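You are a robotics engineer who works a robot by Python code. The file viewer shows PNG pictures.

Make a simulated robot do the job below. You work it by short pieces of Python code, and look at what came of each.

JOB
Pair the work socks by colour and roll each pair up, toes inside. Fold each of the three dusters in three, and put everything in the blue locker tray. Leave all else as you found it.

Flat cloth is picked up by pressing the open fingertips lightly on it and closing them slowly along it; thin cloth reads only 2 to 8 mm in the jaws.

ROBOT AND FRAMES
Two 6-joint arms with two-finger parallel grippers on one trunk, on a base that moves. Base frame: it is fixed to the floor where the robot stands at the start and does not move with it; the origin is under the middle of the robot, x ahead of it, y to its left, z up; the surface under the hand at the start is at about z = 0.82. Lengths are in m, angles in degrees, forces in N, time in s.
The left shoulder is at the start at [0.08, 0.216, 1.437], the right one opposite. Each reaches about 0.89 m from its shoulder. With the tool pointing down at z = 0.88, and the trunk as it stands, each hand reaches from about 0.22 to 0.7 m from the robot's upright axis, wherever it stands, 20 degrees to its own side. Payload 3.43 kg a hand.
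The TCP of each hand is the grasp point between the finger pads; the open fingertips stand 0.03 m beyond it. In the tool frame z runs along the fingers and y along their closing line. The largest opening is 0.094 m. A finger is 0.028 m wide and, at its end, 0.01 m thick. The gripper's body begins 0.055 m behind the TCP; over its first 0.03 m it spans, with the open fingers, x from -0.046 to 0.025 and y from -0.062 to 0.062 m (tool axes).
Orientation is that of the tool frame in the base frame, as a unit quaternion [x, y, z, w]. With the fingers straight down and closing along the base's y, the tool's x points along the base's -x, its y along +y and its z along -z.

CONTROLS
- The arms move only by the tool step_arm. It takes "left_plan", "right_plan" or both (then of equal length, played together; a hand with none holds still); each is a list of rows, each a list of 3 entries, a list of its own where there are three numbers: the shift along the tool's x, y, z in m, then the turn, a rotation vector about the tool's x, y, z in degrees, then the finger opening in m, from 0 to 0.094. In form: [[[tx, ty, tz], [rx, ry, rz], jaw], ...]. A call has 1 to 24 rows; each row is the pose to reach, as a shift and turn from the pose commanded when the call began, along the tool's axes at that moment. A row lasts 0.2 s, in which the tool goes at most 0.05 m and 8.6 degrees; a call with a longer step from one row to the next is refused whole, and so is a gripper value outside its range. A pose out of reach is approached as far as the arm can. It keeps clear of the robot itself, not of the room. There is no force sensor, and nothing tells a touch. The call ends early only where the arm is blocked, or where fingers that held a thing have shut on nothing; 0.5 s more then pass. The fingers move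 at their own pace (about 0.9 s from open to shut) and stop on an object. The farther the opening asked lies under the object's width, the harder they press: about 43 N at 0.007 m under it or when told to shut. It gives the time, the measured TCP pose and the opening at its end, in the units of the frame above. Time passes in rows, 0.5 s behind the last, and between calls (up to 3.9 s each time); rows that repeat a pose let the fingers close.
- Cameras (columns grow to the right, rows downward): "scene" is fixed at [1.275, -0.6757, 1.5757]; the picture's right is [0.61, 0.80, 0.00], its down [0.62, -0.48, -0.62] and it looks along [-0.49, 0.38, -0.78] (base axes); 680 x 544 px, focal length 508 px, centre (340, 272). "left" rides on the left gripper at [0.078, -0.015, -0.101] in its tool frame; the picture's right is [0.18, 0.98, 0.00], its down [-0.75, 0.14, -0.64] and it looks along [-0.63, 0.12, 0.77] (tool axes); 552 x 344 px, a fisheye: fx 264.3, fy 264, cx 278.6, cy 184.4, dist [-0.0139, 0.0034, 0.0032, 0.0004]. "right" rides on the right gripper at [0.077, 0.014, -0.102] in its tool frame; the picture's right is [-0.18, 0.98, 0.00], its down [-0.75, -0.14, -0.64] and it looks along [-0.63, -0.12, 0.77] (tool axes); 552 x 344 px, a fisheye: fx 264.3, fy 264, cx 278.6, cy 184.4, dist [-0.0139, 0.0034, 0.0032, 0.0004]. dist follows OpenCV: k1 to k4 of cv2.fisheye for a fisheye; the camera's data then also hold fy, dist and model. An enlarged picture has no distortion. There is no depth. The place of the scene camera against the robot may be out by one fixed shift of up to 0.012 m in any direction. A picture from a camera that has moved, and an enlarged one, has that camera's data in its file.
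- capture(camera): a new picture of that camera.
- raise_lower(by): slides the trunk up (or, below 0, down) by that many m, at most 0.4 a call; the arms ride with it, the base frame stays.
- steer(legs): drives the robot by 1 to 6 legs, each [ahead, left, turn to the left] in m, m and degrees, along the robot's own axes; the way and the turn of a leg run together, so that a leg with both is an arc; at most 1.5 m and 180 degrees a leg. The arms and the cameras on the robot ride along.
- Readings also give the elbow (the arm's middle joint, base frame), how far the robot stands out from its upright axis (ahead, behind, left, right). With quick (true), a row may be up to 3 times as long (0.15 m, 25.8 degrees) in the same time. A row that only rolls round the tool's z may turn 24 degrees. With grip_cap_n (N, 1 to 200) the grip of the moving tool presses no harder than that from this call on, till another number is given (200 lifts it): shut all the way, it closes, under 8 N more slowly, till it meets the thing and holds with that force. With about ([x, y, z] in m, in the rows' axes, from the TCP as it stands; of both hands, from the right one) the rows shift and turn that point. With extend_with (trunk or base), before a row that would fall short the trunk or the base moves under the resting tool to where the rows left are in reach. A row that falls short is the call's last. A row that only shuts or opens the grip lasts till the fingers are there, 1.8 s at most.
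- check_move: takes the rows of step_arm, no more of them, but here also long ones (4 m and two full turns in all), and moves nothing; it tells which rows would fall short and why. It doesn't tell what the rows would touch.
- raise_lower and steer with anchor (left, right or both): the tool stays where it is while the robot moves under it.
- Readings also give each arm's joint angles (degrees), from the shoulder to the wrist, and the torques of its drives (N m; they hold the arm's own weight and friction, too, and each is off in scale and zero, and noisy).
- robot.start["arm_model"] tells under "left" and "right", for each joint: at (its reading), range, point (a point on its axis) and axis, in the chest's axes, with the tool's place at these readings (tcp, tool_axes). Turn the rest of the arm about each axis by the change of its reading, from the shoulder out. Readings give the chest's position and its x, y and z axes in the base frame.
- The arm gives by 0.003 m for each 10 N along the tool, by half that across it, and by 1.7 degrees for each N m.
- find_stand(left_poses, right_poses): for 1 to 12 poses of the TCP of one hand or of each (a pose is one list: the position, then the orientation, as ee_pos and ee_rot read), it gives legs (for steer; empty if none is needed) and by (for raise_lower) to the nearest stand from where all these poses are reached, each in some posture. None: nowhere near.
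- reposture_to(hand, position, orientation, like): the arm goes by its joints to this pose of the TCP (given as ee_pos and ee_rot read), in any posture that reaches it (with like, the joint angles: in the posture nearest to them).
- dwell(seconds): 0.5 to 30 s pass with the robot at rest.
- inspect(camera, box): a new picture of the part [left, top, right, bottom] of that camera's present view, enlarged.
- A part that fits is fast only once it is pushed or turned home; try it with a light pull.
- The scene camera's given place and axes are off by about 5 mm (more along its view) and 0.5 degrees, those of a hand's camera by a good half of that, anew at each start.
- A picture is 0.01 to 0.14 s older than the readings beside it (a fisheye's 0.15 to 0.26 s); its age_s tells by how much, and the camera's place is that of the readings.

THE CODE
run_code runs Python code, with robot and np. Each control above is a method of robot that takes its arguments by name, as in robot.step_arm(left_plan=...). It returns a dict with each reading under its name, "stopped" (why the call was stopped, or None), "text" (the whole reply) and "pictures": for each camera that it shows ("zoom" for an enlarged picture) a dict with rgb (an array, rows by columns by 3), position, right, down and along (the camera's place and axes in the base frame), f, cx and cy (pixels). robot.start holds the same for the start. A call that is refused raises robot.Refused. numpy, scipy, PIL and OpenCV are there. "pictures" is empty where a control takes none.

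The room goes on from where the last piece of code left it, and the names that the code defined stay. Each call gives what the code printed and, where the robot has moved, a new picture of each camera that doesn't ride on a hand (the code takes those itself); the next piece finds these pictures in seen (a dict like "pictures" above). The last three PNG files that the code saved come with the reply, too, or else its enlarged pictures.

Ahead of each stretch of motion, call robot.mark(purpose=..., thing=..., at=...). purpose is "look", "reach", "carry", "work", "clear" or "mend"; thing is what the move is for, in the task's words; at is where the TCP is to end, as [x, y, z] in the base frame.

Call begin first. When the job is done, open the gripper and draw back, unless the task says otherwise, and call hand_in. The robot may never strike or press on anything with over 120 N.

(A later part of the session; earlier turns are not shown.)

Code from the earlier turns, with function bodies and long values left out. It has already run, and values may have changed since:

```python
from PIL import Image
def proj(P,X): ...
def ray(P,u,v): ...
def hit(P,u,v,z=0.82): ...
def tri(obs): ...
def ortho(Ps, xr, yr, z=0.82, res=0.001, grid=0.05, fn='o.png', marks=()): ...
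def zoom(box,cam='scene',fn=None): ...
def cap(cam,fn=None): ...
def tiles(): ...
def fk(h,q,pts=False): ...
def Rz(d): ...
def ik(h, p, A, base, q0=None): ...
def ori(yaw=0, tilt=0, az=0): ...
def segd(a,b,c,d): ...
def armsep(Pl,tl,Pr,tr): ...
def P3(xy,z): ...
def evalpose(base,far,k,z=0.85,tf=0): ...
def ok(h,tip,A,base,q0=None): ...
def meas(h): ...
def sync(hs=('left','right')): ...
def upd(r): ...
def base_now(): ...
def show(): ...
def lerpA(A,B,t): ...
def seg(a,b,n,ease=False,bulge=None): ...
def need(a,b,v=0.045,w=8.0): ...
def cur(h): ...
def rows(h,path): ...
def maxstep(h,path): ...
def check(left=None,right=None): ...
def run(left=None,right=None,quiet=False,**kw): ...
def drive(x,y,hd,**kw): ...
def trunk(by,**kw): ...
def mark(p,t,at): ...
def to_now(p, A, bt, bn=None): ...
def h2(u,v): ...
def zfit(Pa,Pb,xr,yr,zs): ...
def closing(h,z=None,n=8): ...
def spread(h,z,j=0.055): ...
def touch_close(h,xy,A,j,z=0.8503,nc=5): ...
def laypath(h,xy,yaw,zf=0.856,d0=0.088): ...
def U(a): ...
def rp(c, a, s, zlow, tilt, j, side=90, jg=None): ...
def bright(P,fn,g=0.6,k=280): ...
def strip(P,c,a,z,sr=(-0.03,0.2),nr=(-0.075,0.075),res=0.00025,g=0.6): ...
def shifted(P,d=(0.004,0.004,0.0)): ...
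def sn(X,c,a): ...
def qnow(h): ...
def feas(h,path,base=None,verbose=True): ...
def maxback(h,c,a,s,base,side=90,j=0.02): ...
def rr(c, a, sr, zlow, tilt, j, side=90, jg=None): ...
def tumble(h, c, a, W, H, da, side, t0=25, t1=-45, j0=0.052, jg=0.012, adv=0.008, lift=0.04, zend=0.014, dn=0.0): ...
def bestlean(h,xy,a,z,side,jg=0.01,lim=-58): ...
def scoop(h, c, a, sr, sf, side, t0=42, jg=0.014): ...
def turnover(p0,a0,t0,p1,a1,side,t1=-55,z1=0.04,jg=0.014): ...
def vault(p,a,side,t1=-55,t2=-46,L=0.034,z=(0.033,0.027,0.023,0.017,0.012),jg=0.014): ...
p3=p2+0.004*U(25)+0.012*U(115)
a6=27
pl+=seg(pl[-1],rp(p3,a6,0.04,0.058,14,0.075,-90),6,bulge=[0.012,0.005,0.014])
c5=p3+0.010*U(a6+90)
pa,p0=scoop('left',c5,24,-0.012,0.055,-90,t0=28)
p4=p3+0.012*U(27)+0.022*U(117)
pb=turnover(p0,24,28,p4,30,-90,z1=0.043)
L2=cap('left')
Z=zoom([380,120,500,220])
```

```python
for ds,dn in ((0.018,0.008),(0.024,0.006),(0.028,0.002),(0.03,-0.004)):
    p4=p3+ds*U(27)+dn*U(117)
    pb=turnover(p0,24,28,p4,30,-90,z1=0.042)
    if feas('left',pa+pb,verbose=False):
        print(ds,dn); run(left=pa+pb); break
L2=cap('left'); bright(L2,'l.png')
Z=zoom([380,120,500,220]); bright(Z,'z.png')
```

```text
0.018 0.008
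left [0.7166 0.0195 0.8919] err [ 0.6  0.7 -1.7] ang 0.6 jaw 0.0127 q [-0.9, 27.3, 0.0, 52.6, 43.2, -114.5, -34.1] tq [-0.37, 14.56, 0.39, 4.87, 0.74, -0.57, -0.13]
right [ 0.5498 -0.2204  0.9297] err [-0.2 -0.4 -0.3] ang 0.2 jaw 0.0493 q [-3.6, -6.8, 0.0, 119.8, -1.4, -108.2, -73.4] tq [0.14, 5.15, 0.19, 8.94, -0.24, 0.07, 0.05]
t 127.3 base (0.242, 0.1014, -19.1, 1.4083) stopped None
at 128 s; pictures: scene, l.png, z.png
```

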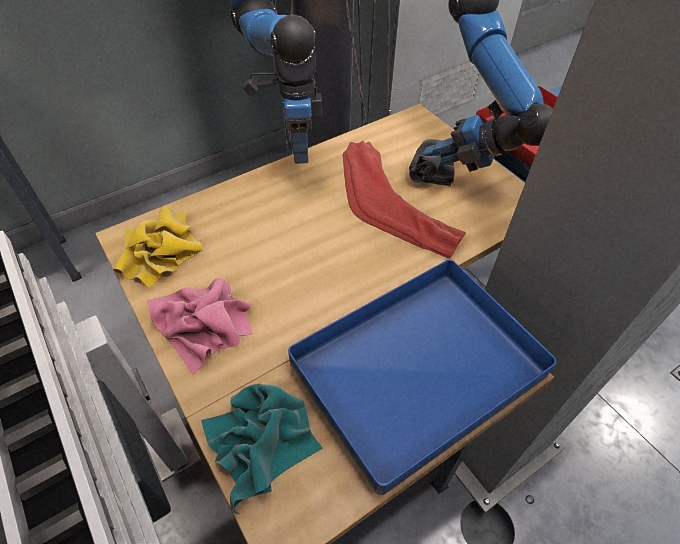

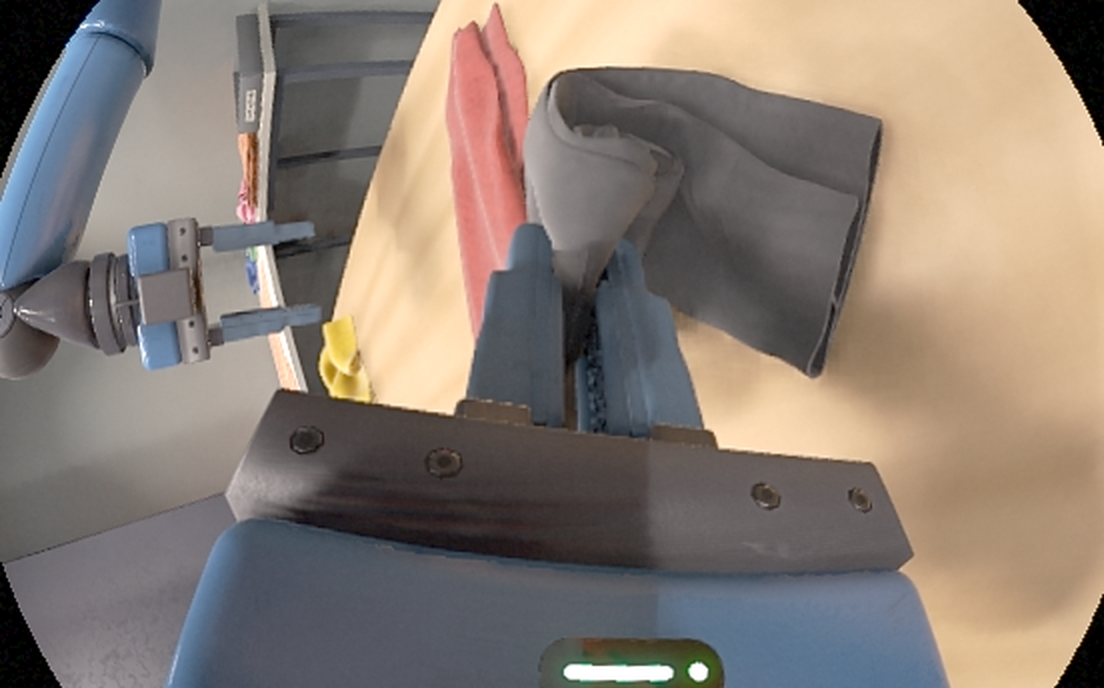

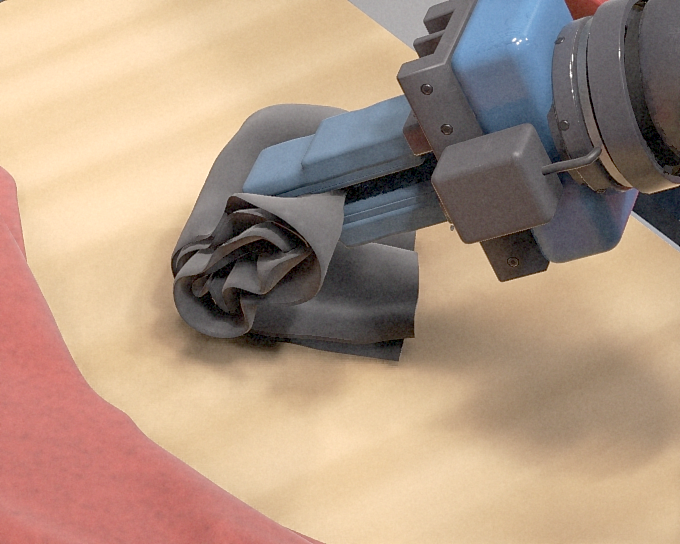

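```python
a7=30
pl=[rp(p4+dn*U(a7+90),a7,s,z,t,0,-90,0.014) for s,z,t,dn in ((0.002,0.035,-54,0.003),(0.010,0.029,-53,0.006),(0.020,0.024,-51,0.009),(0.030,0.018,-49,0.01),(0.036,0.012,-47,0.01))]
p5=p4+0.01*U(a7+90)
pl+=[rp(p5,a7,0.039,0.008,-44,0.028,-90),rp(p5,a7,0.05,0.008,-38,0.038,-90),rp(p5,a7,0.064,0.016,-31,0.044,-90),rp(p5,a7,0.074,0.034,-24,0.05,-90)]
pl+=seg(pl[-1],rp(p5,a7,0.03,0.07,5,0.085,-90),5,bulge=[0.008,0.004,0.01])
mark('work','black pair of socks, fifth turn',pl[4][0])
if feas('left',pl): run(left=pl)
L2=cap('left'); bright(L2,'l.png')
Z=zoom([395,130,485,205]); bright(Z,'z.png')
Image.fromarray(np.vstack([strip(L2,p5,a7,0.835,sr=(-0.08,0.19),res=0.0003),strip(shifted(Z),p5,a7,0.835,sr=(-0.08,0.19),res=0.0003)])).save('s.png')
```

```text
left [0.7131 0.0304 0.9239] err [-0.4  1.5 -1.1] ang 0.4 jaw 0.0849 q [-20.2, 8.3, 0.0, 101.6, -5.0, -107.6, -22.2] tq [-0.35, 9.99, -0.02, 5.86, -0.32, 0.23, -0.12]
right [ 0.5495 -0.2205  0.9298] err [-0.5 -0.5 -0.2] ang 0.2 jaw 0.0493 q [-3.6, -6.8, 0.0, 119.8, -1.4, -108.2, -73.4] tq [0.32, 4.52, 0.18, 9.38, -0.21, 0.17, 0.02]
t 130.8 base (0.2419, 0.1014, -19.1, 1.4083) stopped None
at 131 s; pictures: scene, l.png, z.png, s.png
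```

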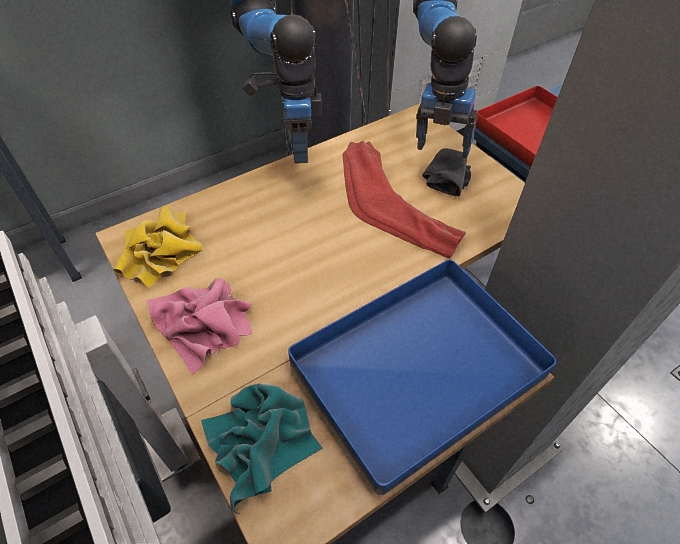

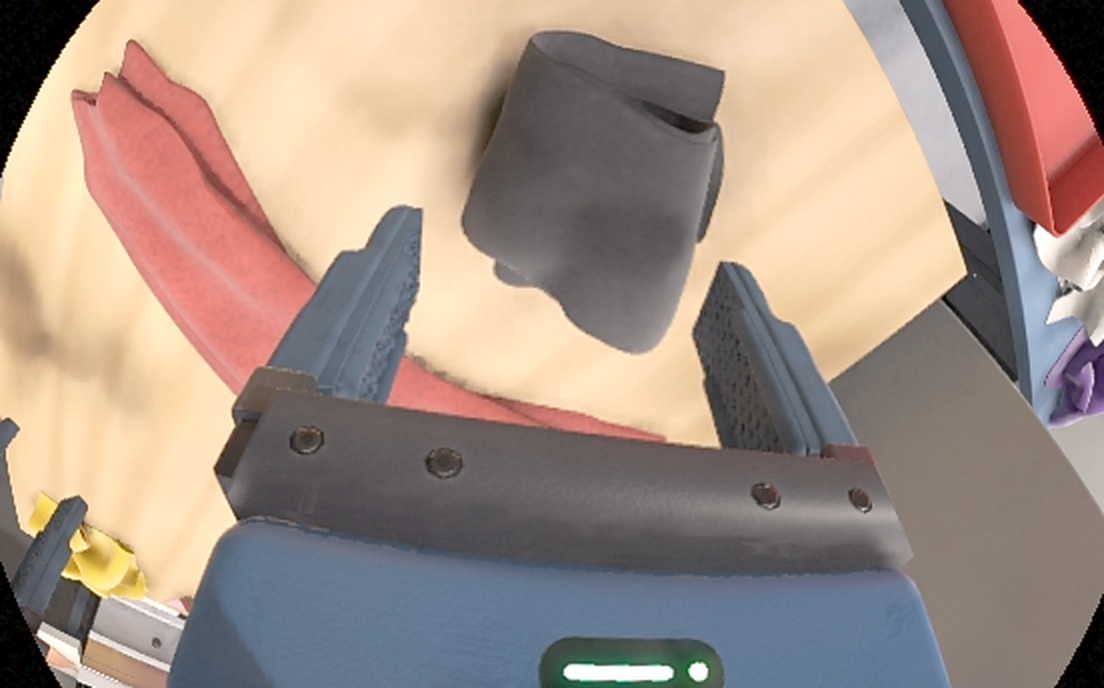

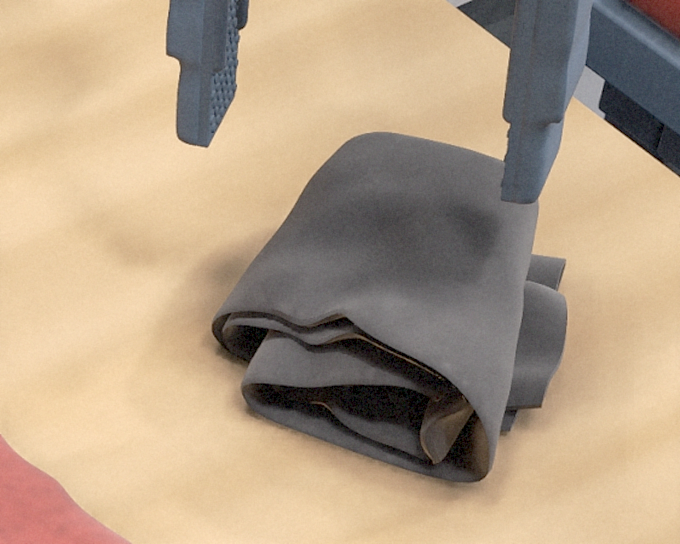

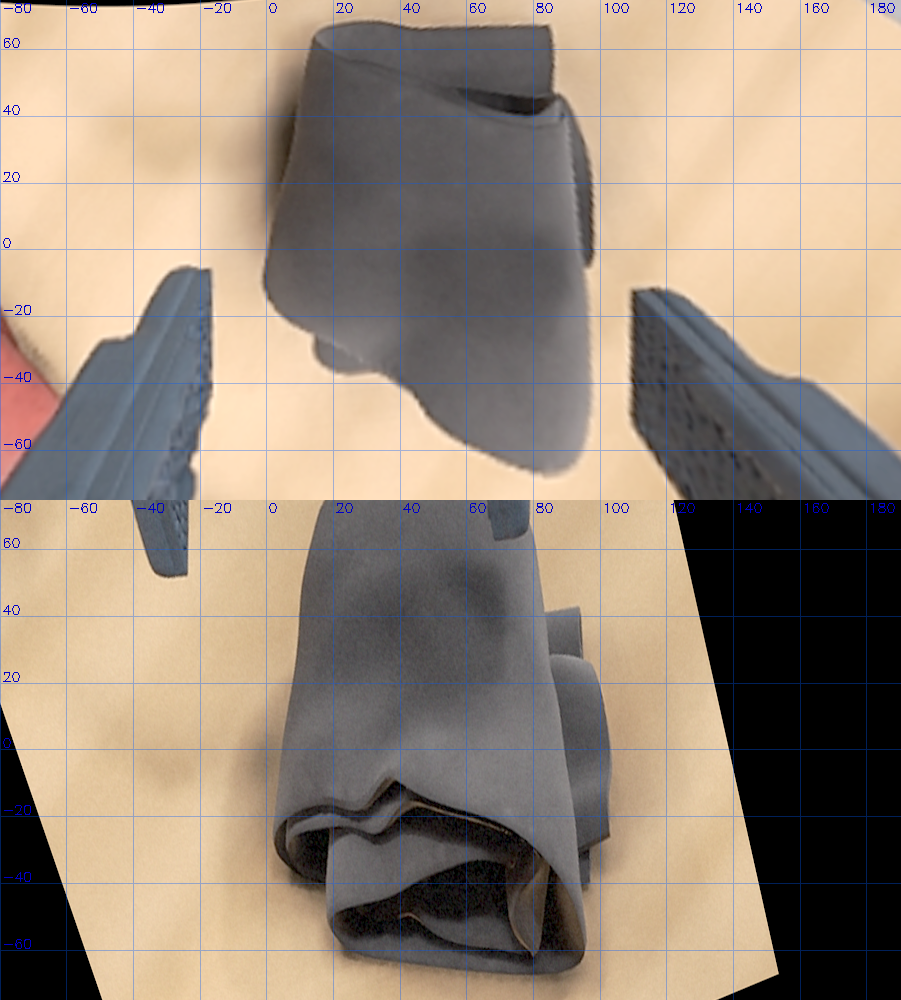

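```python
Z=zoom([325,125,485,265])
a=ortho([shifted(Z)],(0.46,0.94),(-0.26,0.06),z=0.826,fn='o1.png',res=0.0006,grid=0.02)
cr=np.array([0.525,-0.043]); ar=-31
def bl(h,xy,a,z,side,base,lim=-58):
    q=np.array([0,20,70,0,-90,-60.]); best=None
    for t in np.arange(-10,lim-1,-3):
        p,A,_=rp(xy,a,0,z,t,0,side,0.01); q,e,P=ik(h,p,A,base,q)
        if e<0.001: best=int(t)
    return best
for by in (0.101,0.04,-0.03):
  for cz in (1.408,1.44):
    bb=(0.236,by,-19,cz)
    print(by,cz,[(bl('left',xy,aa,0.04,-90,bb),bl('left',xy+0.03*U(aa),aa,0.012,-90,bb)) for xy,aa in ((cr+0.07*U(ar),ar),(cr+0.11*U(ar),ar),(cr+0.15*U(ar),-10),(np.array([0.68,-0.11]),22))])
```

```text
0.101 1.408 [(-46, -34), (-37, -28), (-34, -22), (-46, -37)]
0.101 1.44 [(-40, -31), (-34, -22), (-28, -19), (-40, -31)]
0.04 1.408 [(-10, -46), (-16, -37), (-43, -34), (-55, -46)]
0.04 1.44 [(-52, -40), (-43, -31), (-40, -28), (-49, -40)]
-0.03 1.408 [(-10, -16), (-10, -19), (-16, -43), (-31, -52)]
-0.03 1.44 [(-16, -49), (-19, -43), (-49, -37), (-58, -46)]
at 131 s; pictures: o1.png
```

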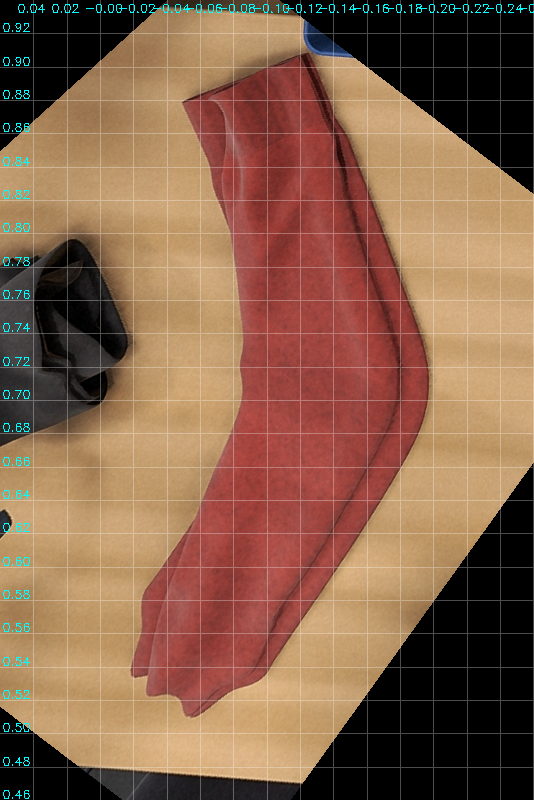

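```python
for by in (0.101,0.04):
  for cz in (1.408,1.44,1.47,1.50):
    bb=(0.24,by,-19,cz)
    print(by,cz,[(bl('right',xy,aa,0.04,90,bb),bl('right',xy+0.03*U(aa),aa,0.012,90,bb)) for xy,aa in ((cr+0.06*U(ar),ar),(cr+0.10*U(ar),ar),(cr+0.10*U(ar),-5),(np.array([0.59,-0.12]),20),(np.array([0.55,-0.12]),20))])
```

```text
0.101 1.408 [(-13, -22), (-13, -46), (-10, -43), (-10, -22), (-10, -16)]
0.101 1.44 [(-22, -49), (-52, -40), (-22, -37), (-19, -43), (-16, -49)]
0.101 1.47 [(-55, -43), (-46, -37), (-43, -31), (-49, -37), (-25, -46)]
0.101 1.5 [(-49, -37), (-40, -31), (-37, -28), (-43, -31), (-49, -40)]
0.04 1.408 [(-16, -55), (-16, -49), (-13, -40), (-10, -46), (None, -16)]
0.04 1.44 [(-28, -49), (-52, -43), (-46, -37), (-19, -40), (-16, -46)]
0.04 1.47 [(-55, -43), (-46, -37), (-40, -31), (-46, -34), (-25, -43)]
0.04 1.5 [(-49, -37), (-43, -31), (-37, -25), (-40, -31), (-49, -37)]
at 131 s; pictures: none, as the robot has not moved
```

```python
h0=rp(cr,ar,0.02,0.04,4,0.055,-90)
mark('reach','red pair of socks, toes',h0[0])
trunk(0.028); drive(0.236,0.028,-19.1)
pl=seg(cur('left'),h0,9,True,bulge=[0,0,0.005])
print(maxstep('left',pl))
if maxstep('left',pl)[1]>8.5: pl=seg(cur('left'),h0,10,True,bulge=[0,0,0.005])
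if feas('left',pl): run(left=pl)
L2=cap('left'); bright(L2,'l.png',0.8,255)
Z=zoom([325,115,425,205]); bright(Z,'z.png',0.8,255)
Image.fromarray(np.vstack([strip(L2,cr,ar,0.825,sr=(-0.04,0.23),res=0.0003,g=0.8),strip(shifted(Z),cr,ar,0.825,sr=(-0.04,0.23),res=0.0003,g=0.8)])).save('s.png')
```

```text
left [0.7131 0.0297 0.9507] err [0. 0. 0.] ang 0.0 jaw 0.0849 q [-20.4, 8.3, 0.0, 101.4, -5.1, -107.6, -22.1] tq [0.84, 10.47, 0.31, 6.23, -0.21, 0.04, -0.24]
right [ 0.55   -0.2202  0.9578] err [0. 0. 0.] ang 0.0 jaw 0.0493 q [-3.7, -6.8, 0.0, 119.9, -1.4, -108.3, -73.4] tq [0.69, 5.35, 0.28, 8.64, -0.2, 0.22, -0.02]
t 131.8 base (0.2419, 0.1014, -19.1, 1.436) stopped None
left [ 0.7062 -0.0479  0.9518] err [0. 0. 0.] ang 0.0 jaw 0.0849 q [-20.3, 8.3, 0.0, 101.5, -5.1, -107.7, -22.2] tq [0.43, 9.83, -0.23, 5.72, -0.35, 0.0, -0.18]
right [ 0.5432 -0.2983  0.9569] err [0. 0. 0.] ang 0.0 jaw 0.0493 q [-3.6, -6.7, 0.0, 119.8, -1.4, -108.2, -73.4] tq [0.34, 4.84, 0.09, 8.94, -0.13, 0.07, -0.04]
t 133.4 base (0.232, 0.0278, -19.3, 1.436) stopped None
(np.float64(0.02438466523583195), np.float64(8.409204566341685))
left [ 0.5405 -0.0512  0.8927] err [ 0.2  1.  -0.3] ang 0.5 jaw 0.0539 q [-39.8, -11.2, 0.0, 112.1, -1.9, -97.0, -61.9] tq [-0.2, 4.41, -0.36, 5.97, -0.15, 0.14, -0.19]
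right [ 0.5436 -0.2954  0.9578] err [0.4 2.9 0.9] ang 0.3 jaw 0.0493 q [-3.7, -6.7, 0.0, 119.8, -1.4, -108.3, -73.4] tq [0.03, 5.03, -0.03, 9.04, -0.21, 0.1, -0.02]
t 136.5 base (0.232, 0.028, -19.2, 1.436) stopped None
at 137 s; pictures: scene, l.png, z.png, s.png
```

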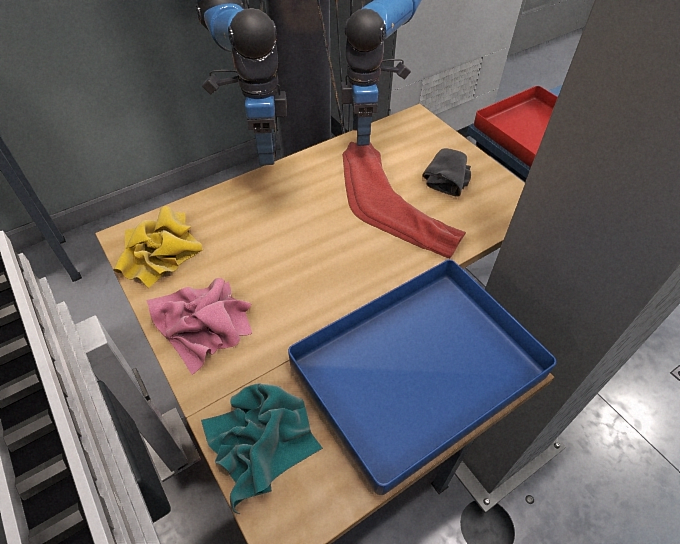

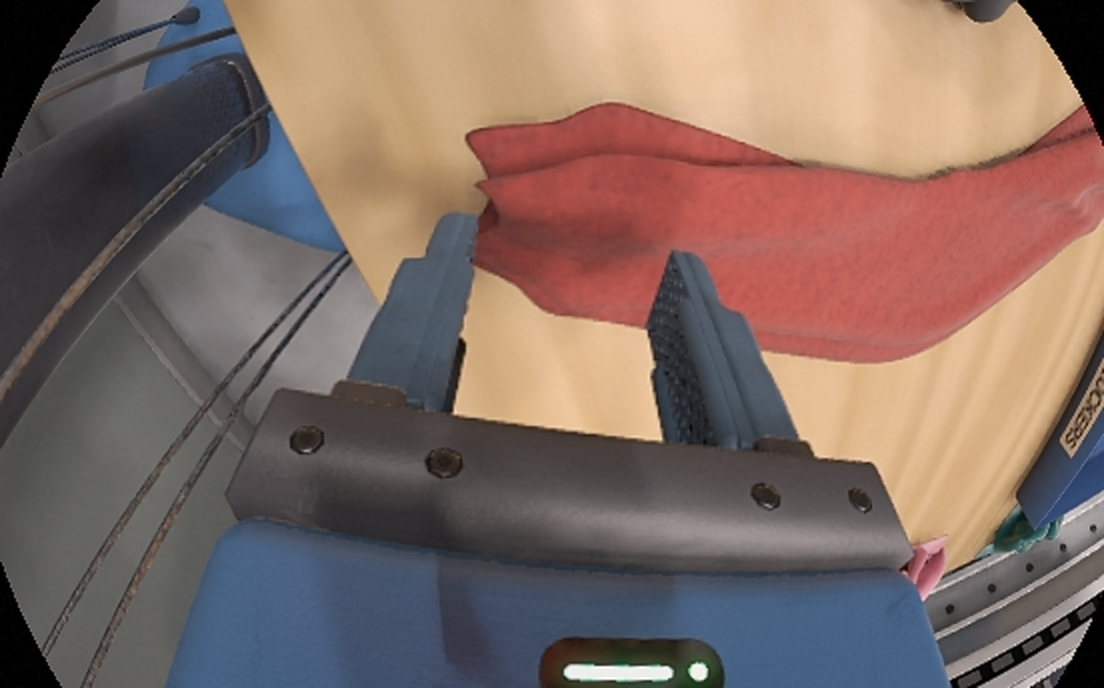

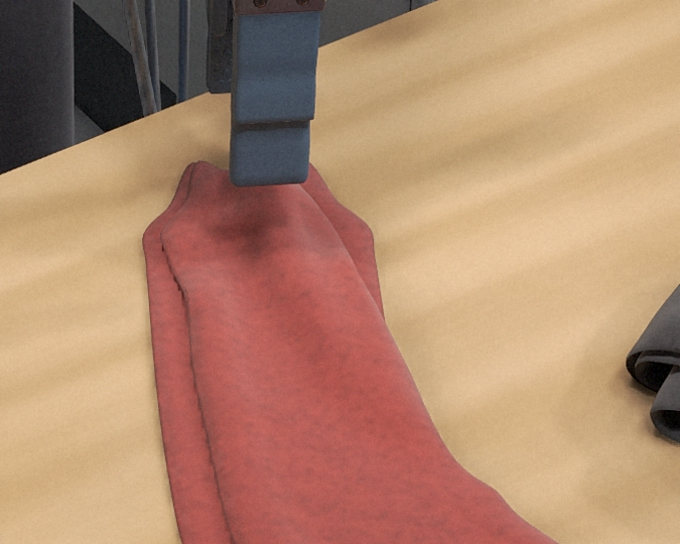

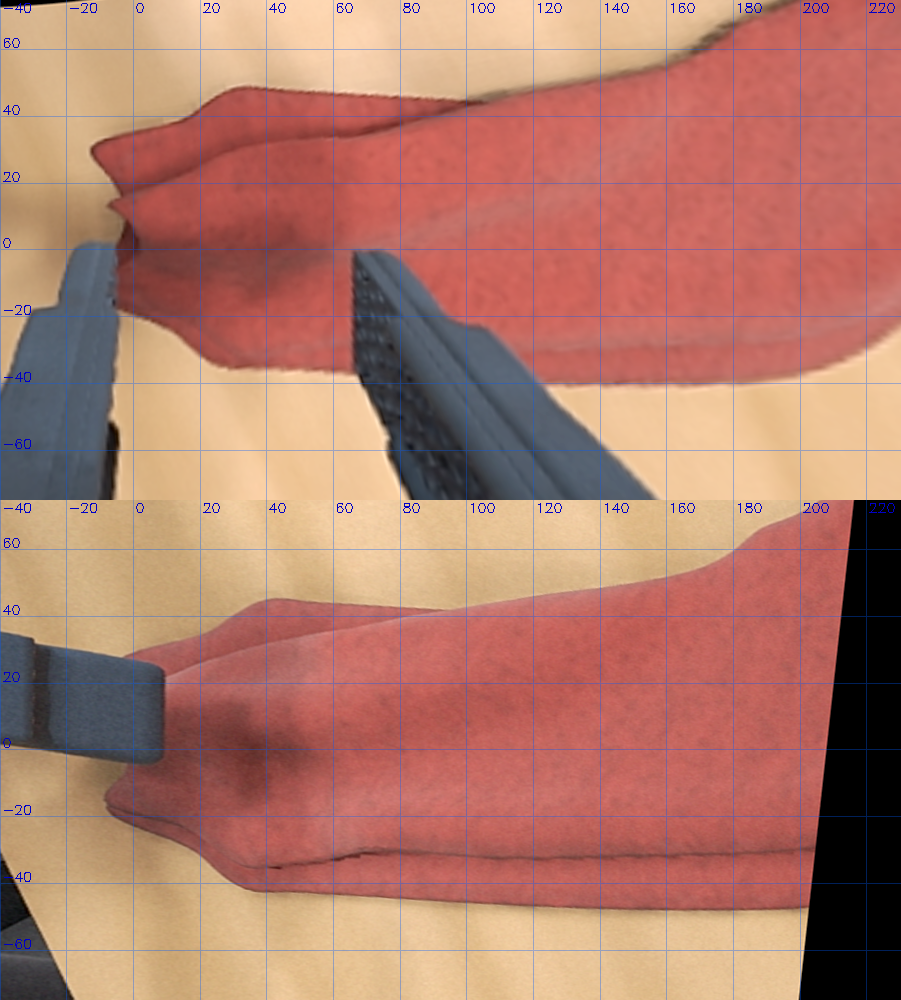

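```python
cr1=cr+0.003*U(ar+90); sf=0.046
def tl(j): return np.degrees(np.arcsin(0.005/(j+0.01)))
g0=rp(cr1,ar,sf-0.0275,0.016,tl(0.055),0.055,-90); g1=rp(cr1,ar,sf-0.0275,-0.002,tl(0.055),0.055,-90)
pl=seg(cur('left'),g0,2)+seg(g0,g1,2)
for j in (0.047,0.039,0.031,0.023,0.015): pl.append(rp(cr1,ar,sf-j/2,-0.002,tl(j),j,-90))
pl+=[rp(cr1,ar,sf-0.004,-0.002,14,0,-90,jg=0.008)]*2
m=rp(cr1,ar,0.052,0.032,-14,0,-90,jg=0.008)
pl+=seg(pl[-1],m,4,bulge=[-0.003,0.002,0.003])
mark('work','red pair of socks, first turn',m[0])
if feas('left',pl): run(left=pl)
L2=cap('left'); bright(L2,'l.png',0.8,255)
Z=zoom([325,115,425,205]); bright(Z,'z.png',0.8,255)
```

```text
left [ 0.5782 -0.0695  0.8848] err [ 0.9  1.4 -0.2] ang 0.3 jaw 0.0047 q [-31.7, 3.8, 0.0, 94.0, 5.4, -110.9, -68.5] tq [-0.19, 7.89, -0.43, 5.96, -0.08, -0.12, -0.17]
right [ 0.5437 -0.2955  0.9578] err [0.5 2.8 0.9] ang 0.3 jaw 0.0493 q [-3.7, -6.7, 0.0, 119.8, -1.4, -108.3, -73.4] tq [0.01, 4.93, -0.05, 8.65, -0.22, 0.03, 0.03]
t 140.1 base (0.232, 0.028, -19.2, 1.436) stopped None
at 140 s; pictures: scene, l.png, z.png
```

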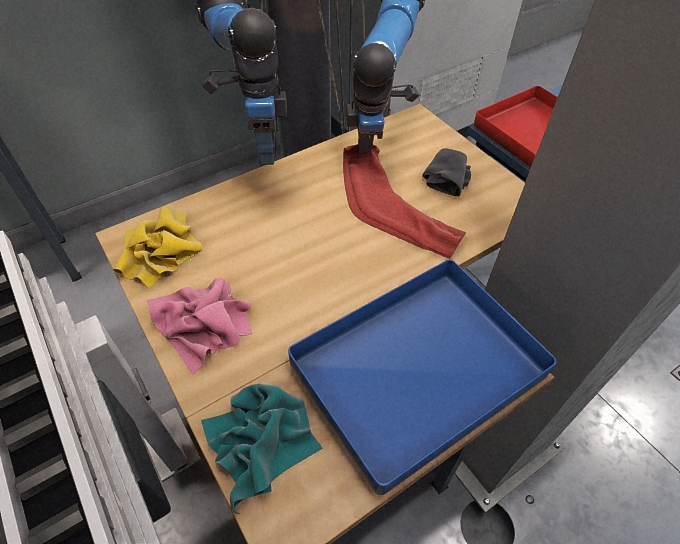

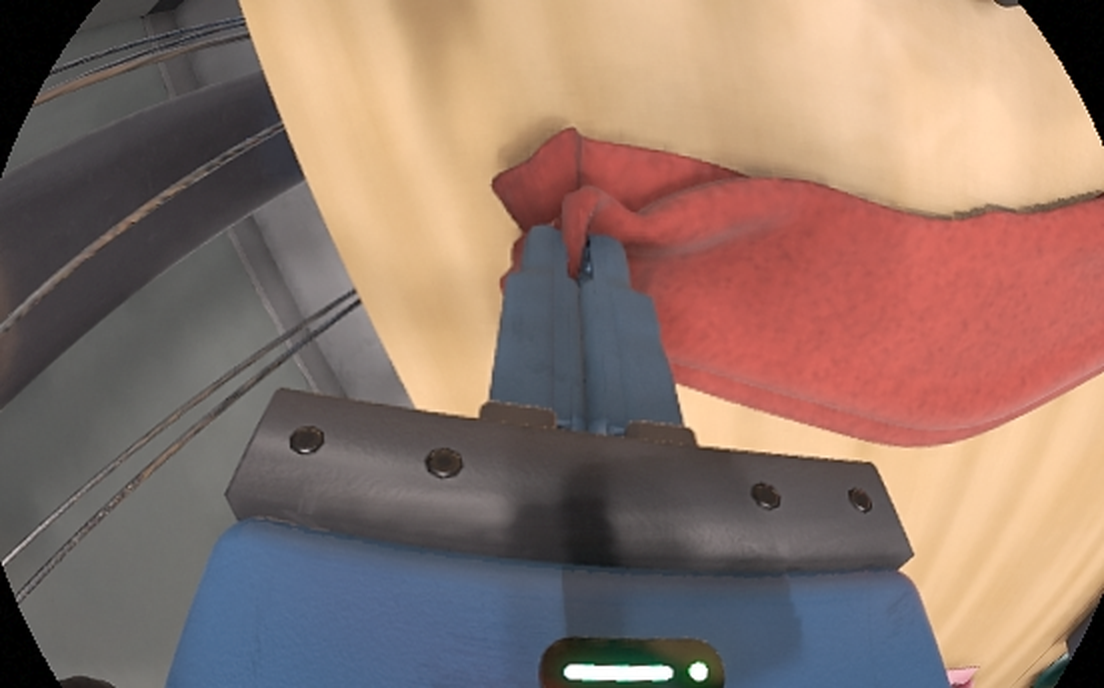

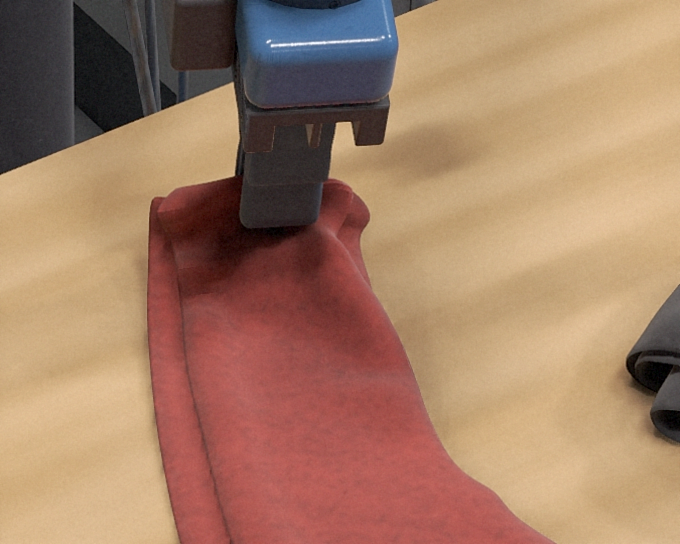

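```python
Z2=zoom([215,45,355,175],'left'); bright(Z2,'z2.png',0.7,260)
Z3=zoom([335,130,395,178]); bright(Z3,'z.png',0.7,260)
for z in (0.822,0.835,0.85): print(z,sn(hit(L2,*h2(493,183),z),cr,ar),sn(hit(L2,*h2(573,130),z),cr,ar))
print(tri([(L2,*h2(573,130)),(shifted(Z),369,213)]))
R2=cap('right'); bright(R2,'r.png',0.8,255)
```

```text
0.822 [0.0174 0.0166 0.0015] [0.0408 0.0415 0.0015]
0.835 [0.0214 0.0218 0.0145] [0.043  0.0447 0.0145]
0.85 [0.0261 0.0277 0.0295] [0.0456 0.0484 0.0295]
(array([ 0.58444237, -0.02712043,  0.83453766]), [np.float64(0.00035158643558136035), np.float64(0.0003515864355812979)])
at 140 s; pictures: z2.png, z.png, r.png
```

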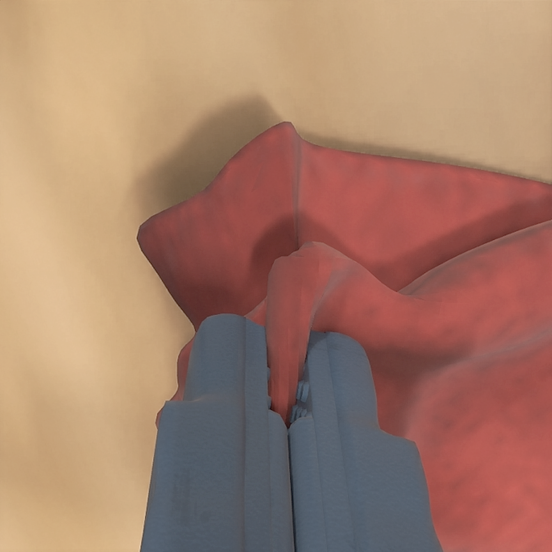

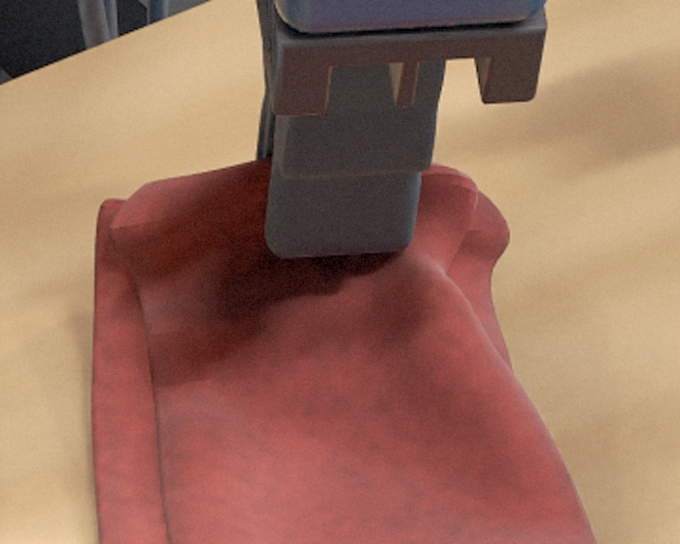

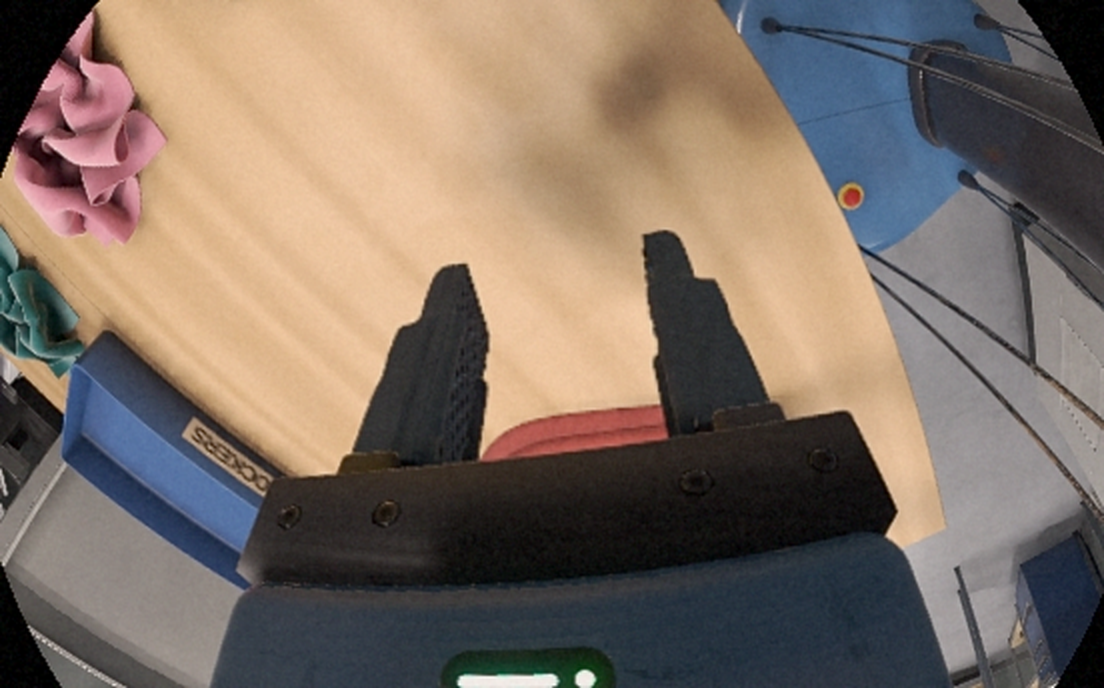

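```python
e=rp(cr1,ar,0.088,0.009,-41,0,-90,jg=0.006)
mark('work','red pair of socks, first turn',e[0])
pl=seg(cur('left'),e,4,bulge=[0.002,-0.001,0.004])
pl+=[rp(cr1,ar,0.090,0.008,-40,0.018,-90),rp(cr1,ar,0.103,0.011,-36,0.022,-90),rp(cr1,ar,0.118,0.024,-30,0.026,-90)]
pl+=seg(pl[-1],rp(cr1,ar,0.045,0.05,2,0.042,-90),5,bulge=[0.012,-0.007,0.014])
if feas('left',pl): run(left=pl)
L2=cap('left'); bright(L2,'l.png',0.8,255)
Z=zoom([325,115,425,205]); bright(Z,'z.png',0.8,255)
Image.fromarray(np.vstack([strip(L2,cr,ar,0.827,sr=(-0.04,0.23),res=0.0003,g=0.8),strip(shifted(Z),cr,ar,0.827,sr=(-0.04,0.23),res=0.0003,g=0.8)])).save('s.png')
```

```text
not feasible left [(1, np.float64(0.0026), [-29.0, 16.0, 73.0, 9.0, -115.0, -71.0]), (2, np.float64(0.0018), [-28.0, 23.0, 59.0, 10.0, -115.0, -72.0])]
at 140 s; pictures: l.png, z.png, s.png
```

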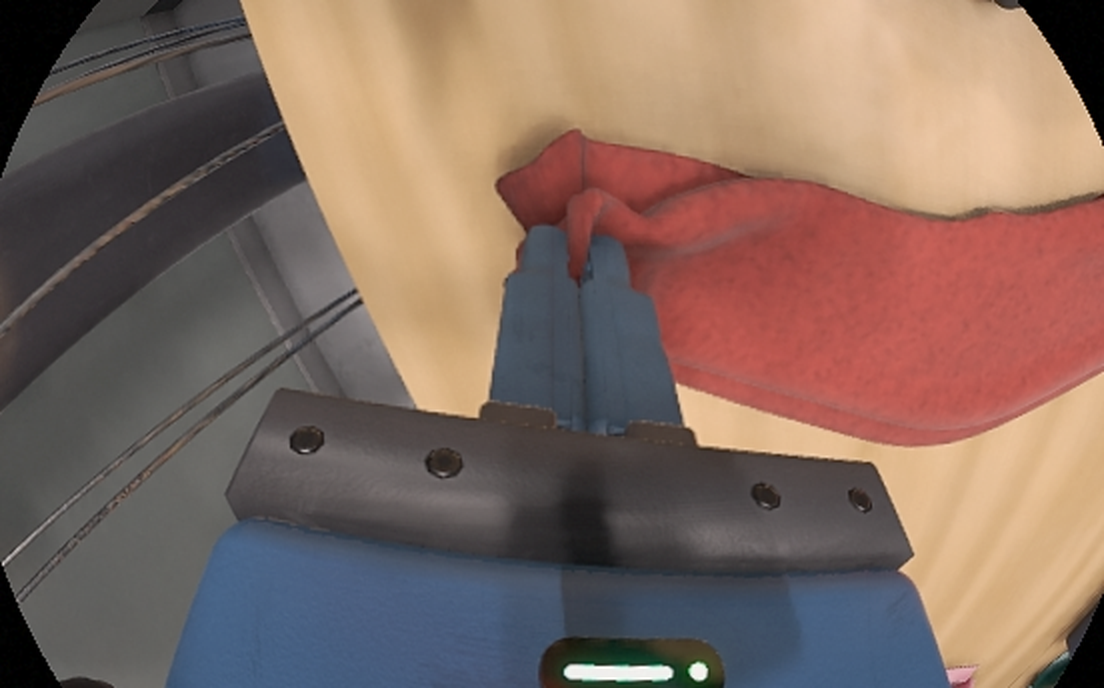

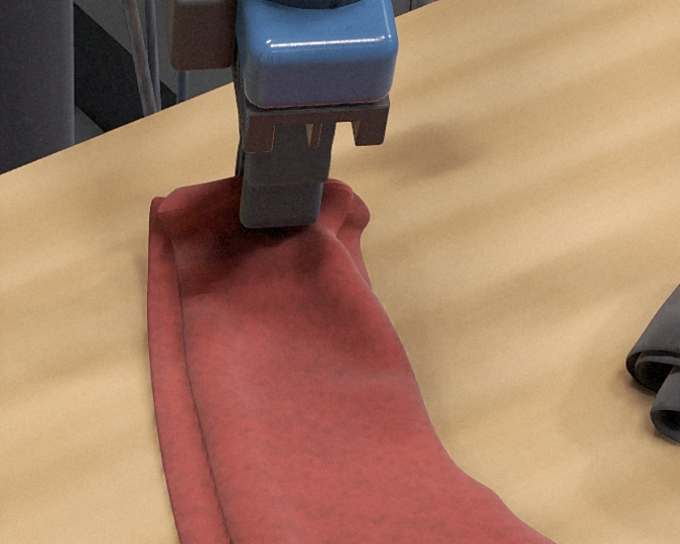

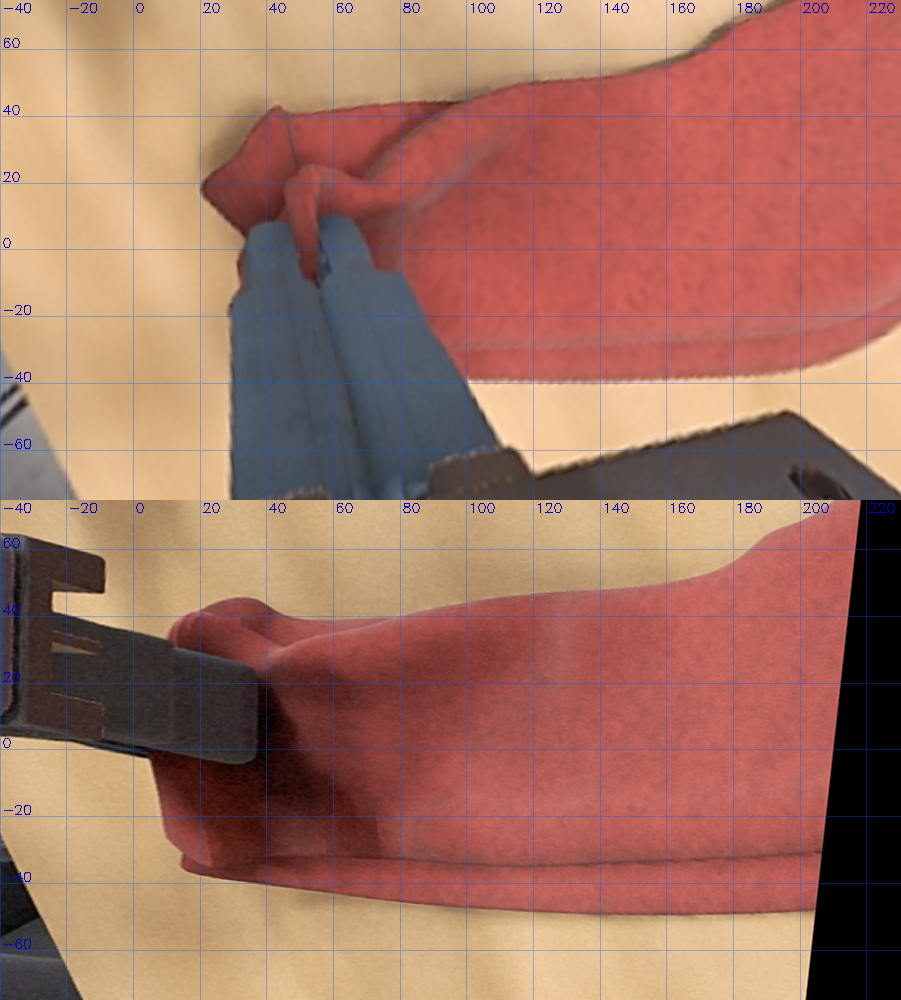

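```python
pl=[rp(cr1,ar,s,z,t,0,-90,0.006) for s,z,t in ((0.066,0.031,-18),(0.080,0.026,-24),(0.092,0.018,-31),(0.099,0.009,-38))]
mark('work','red pair of socks, first turn',pl[-1][0])
if feas('left',pl): run(left=pl)
L2=cap('left'); bright(L2,'l.png',0.8,255)
Z=zoom([325,115,425,205]); bright(Z,'z.png',0.8,255)
R2=cap('right'); bright(R2,'r.png',0.8,255)
```

```text
left [ 0.628  -0.0999  0.8619] err [0.8 1.  0.8] ang 0.4 jaw 0.0047 q [-26.5, 29.6, 0.0, 45.9, 10.2, -112.1, -74.4] tq [0.56, 14.05, -0.15, 4.7, 0.11, -0.24, -0.16]
right [ 0.5439 -0.2957  0.9576] err [0.7 2.6 0.7] ang 0.3 jaw 0.0493 q [-3.7, -6.8, 0.0, 119.8, -1.4, -108.2, -73.4] tq [0.54, 5.0, -0.07, 8.79, -0.15, 0.01, 0.0]
t 141.6 base (0.232, 0.028, -19.2, 1.4361) stopped None
at 142 s; pictures: scene, l.png, z.png, r.png
```

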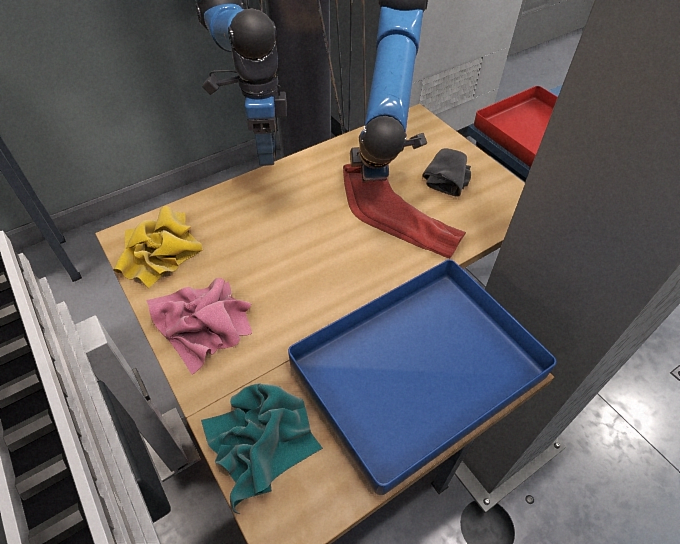

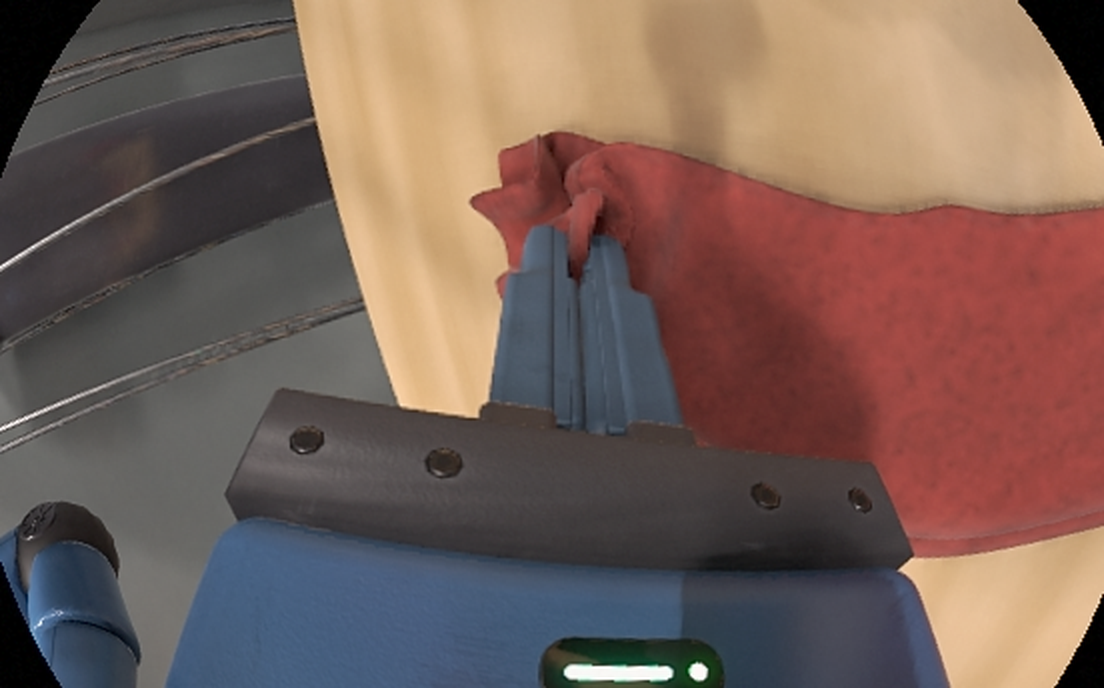

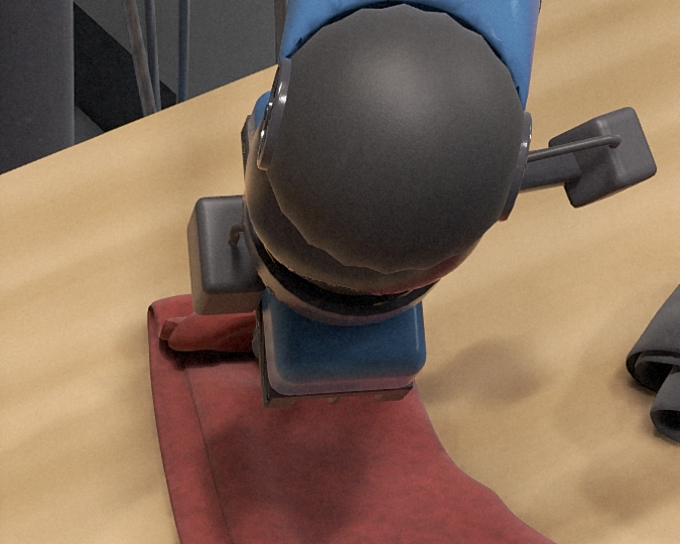

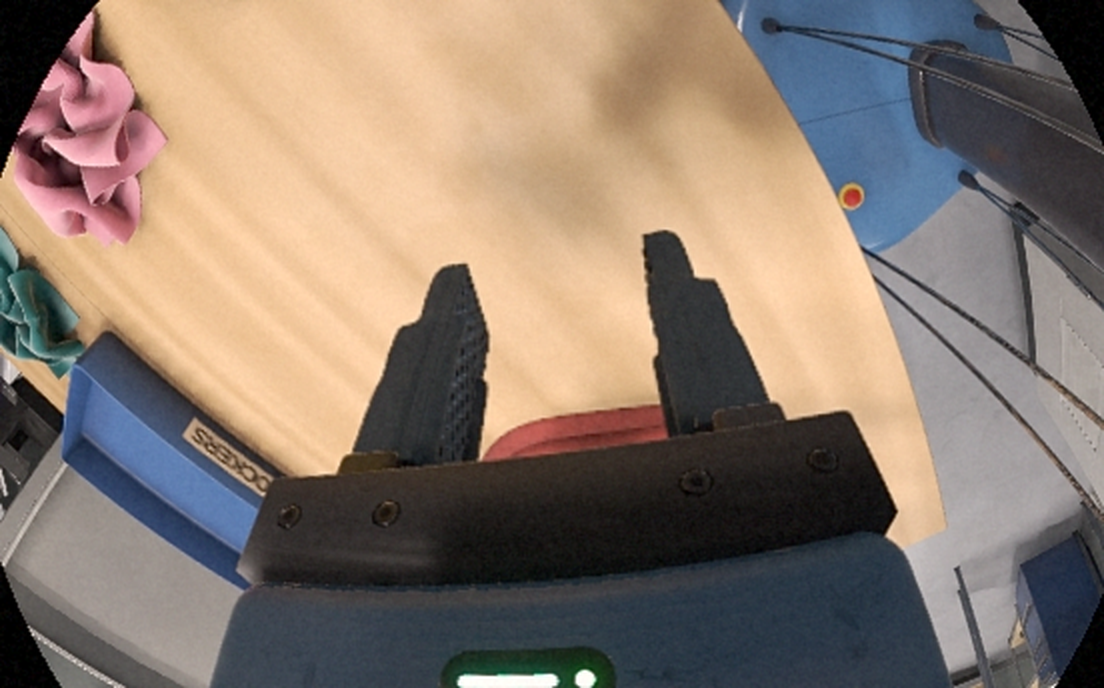

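```python
pl=[rp(cr1,ar,0.108,0.008,-37,0,-90,0.006),rp(cr1,ar,0.110,0.008,-37,0.018,-90),rp(cr1,ar,0.122,0.010,-34,0.022,-90),rp(cr1,ar,0.138,0.022,-28,0.026,-90)]
pl+=seg(pl[-1],rp(cr1,ar,0.10,0.055,5,0.045,-90),5,bulge=[0.012,-0.007,0.012])
if feas('left',pl): run(left=pl)
L2=cap('left'); bright(L2,'l.png',0.8,255)
Z=zoom([325,125,425,215]); bright(Z,'z.png',0.8,255)
Image.fromarray(np.vstack([strip(L2,cr,ar,0.83,sr=(-0.02,0.25),res=0.0003,g=0.8),strip(shifted(Z),cr,ar,0.83,sr=(-0.02,0.25),res=0.0003,g=0.8)])).save('s.png')
```

```text
left [ 0.6104 -0.089   0.9085] err [0.4 1.6 0.3] ang 0.3 jaw 0.0446 q [-33.5, -0.2, 0.0, 103.9, -1.8, -98.9, -68.3] tq [1.28, 8.0, -0.59, 5.79, -0.07, 0.12, -0.24]
right [ 0.5436 -0.2954  0.9579] err [0.4 2.9 1. ] ang 0.3 jaw 0.0493 q [-3.7, -6.7, 0.0, 119.8, -1.4, -108.3, -73.4] tq [-0.08, 4.65, 0.08, 9.22, -0.2, 0.16, 0.03]
t 143.9 base (0.232, 0.028, -19.2, 1.4361) stopped None
at 144 s; pictures: scene, l.png, z.png, s.png
```

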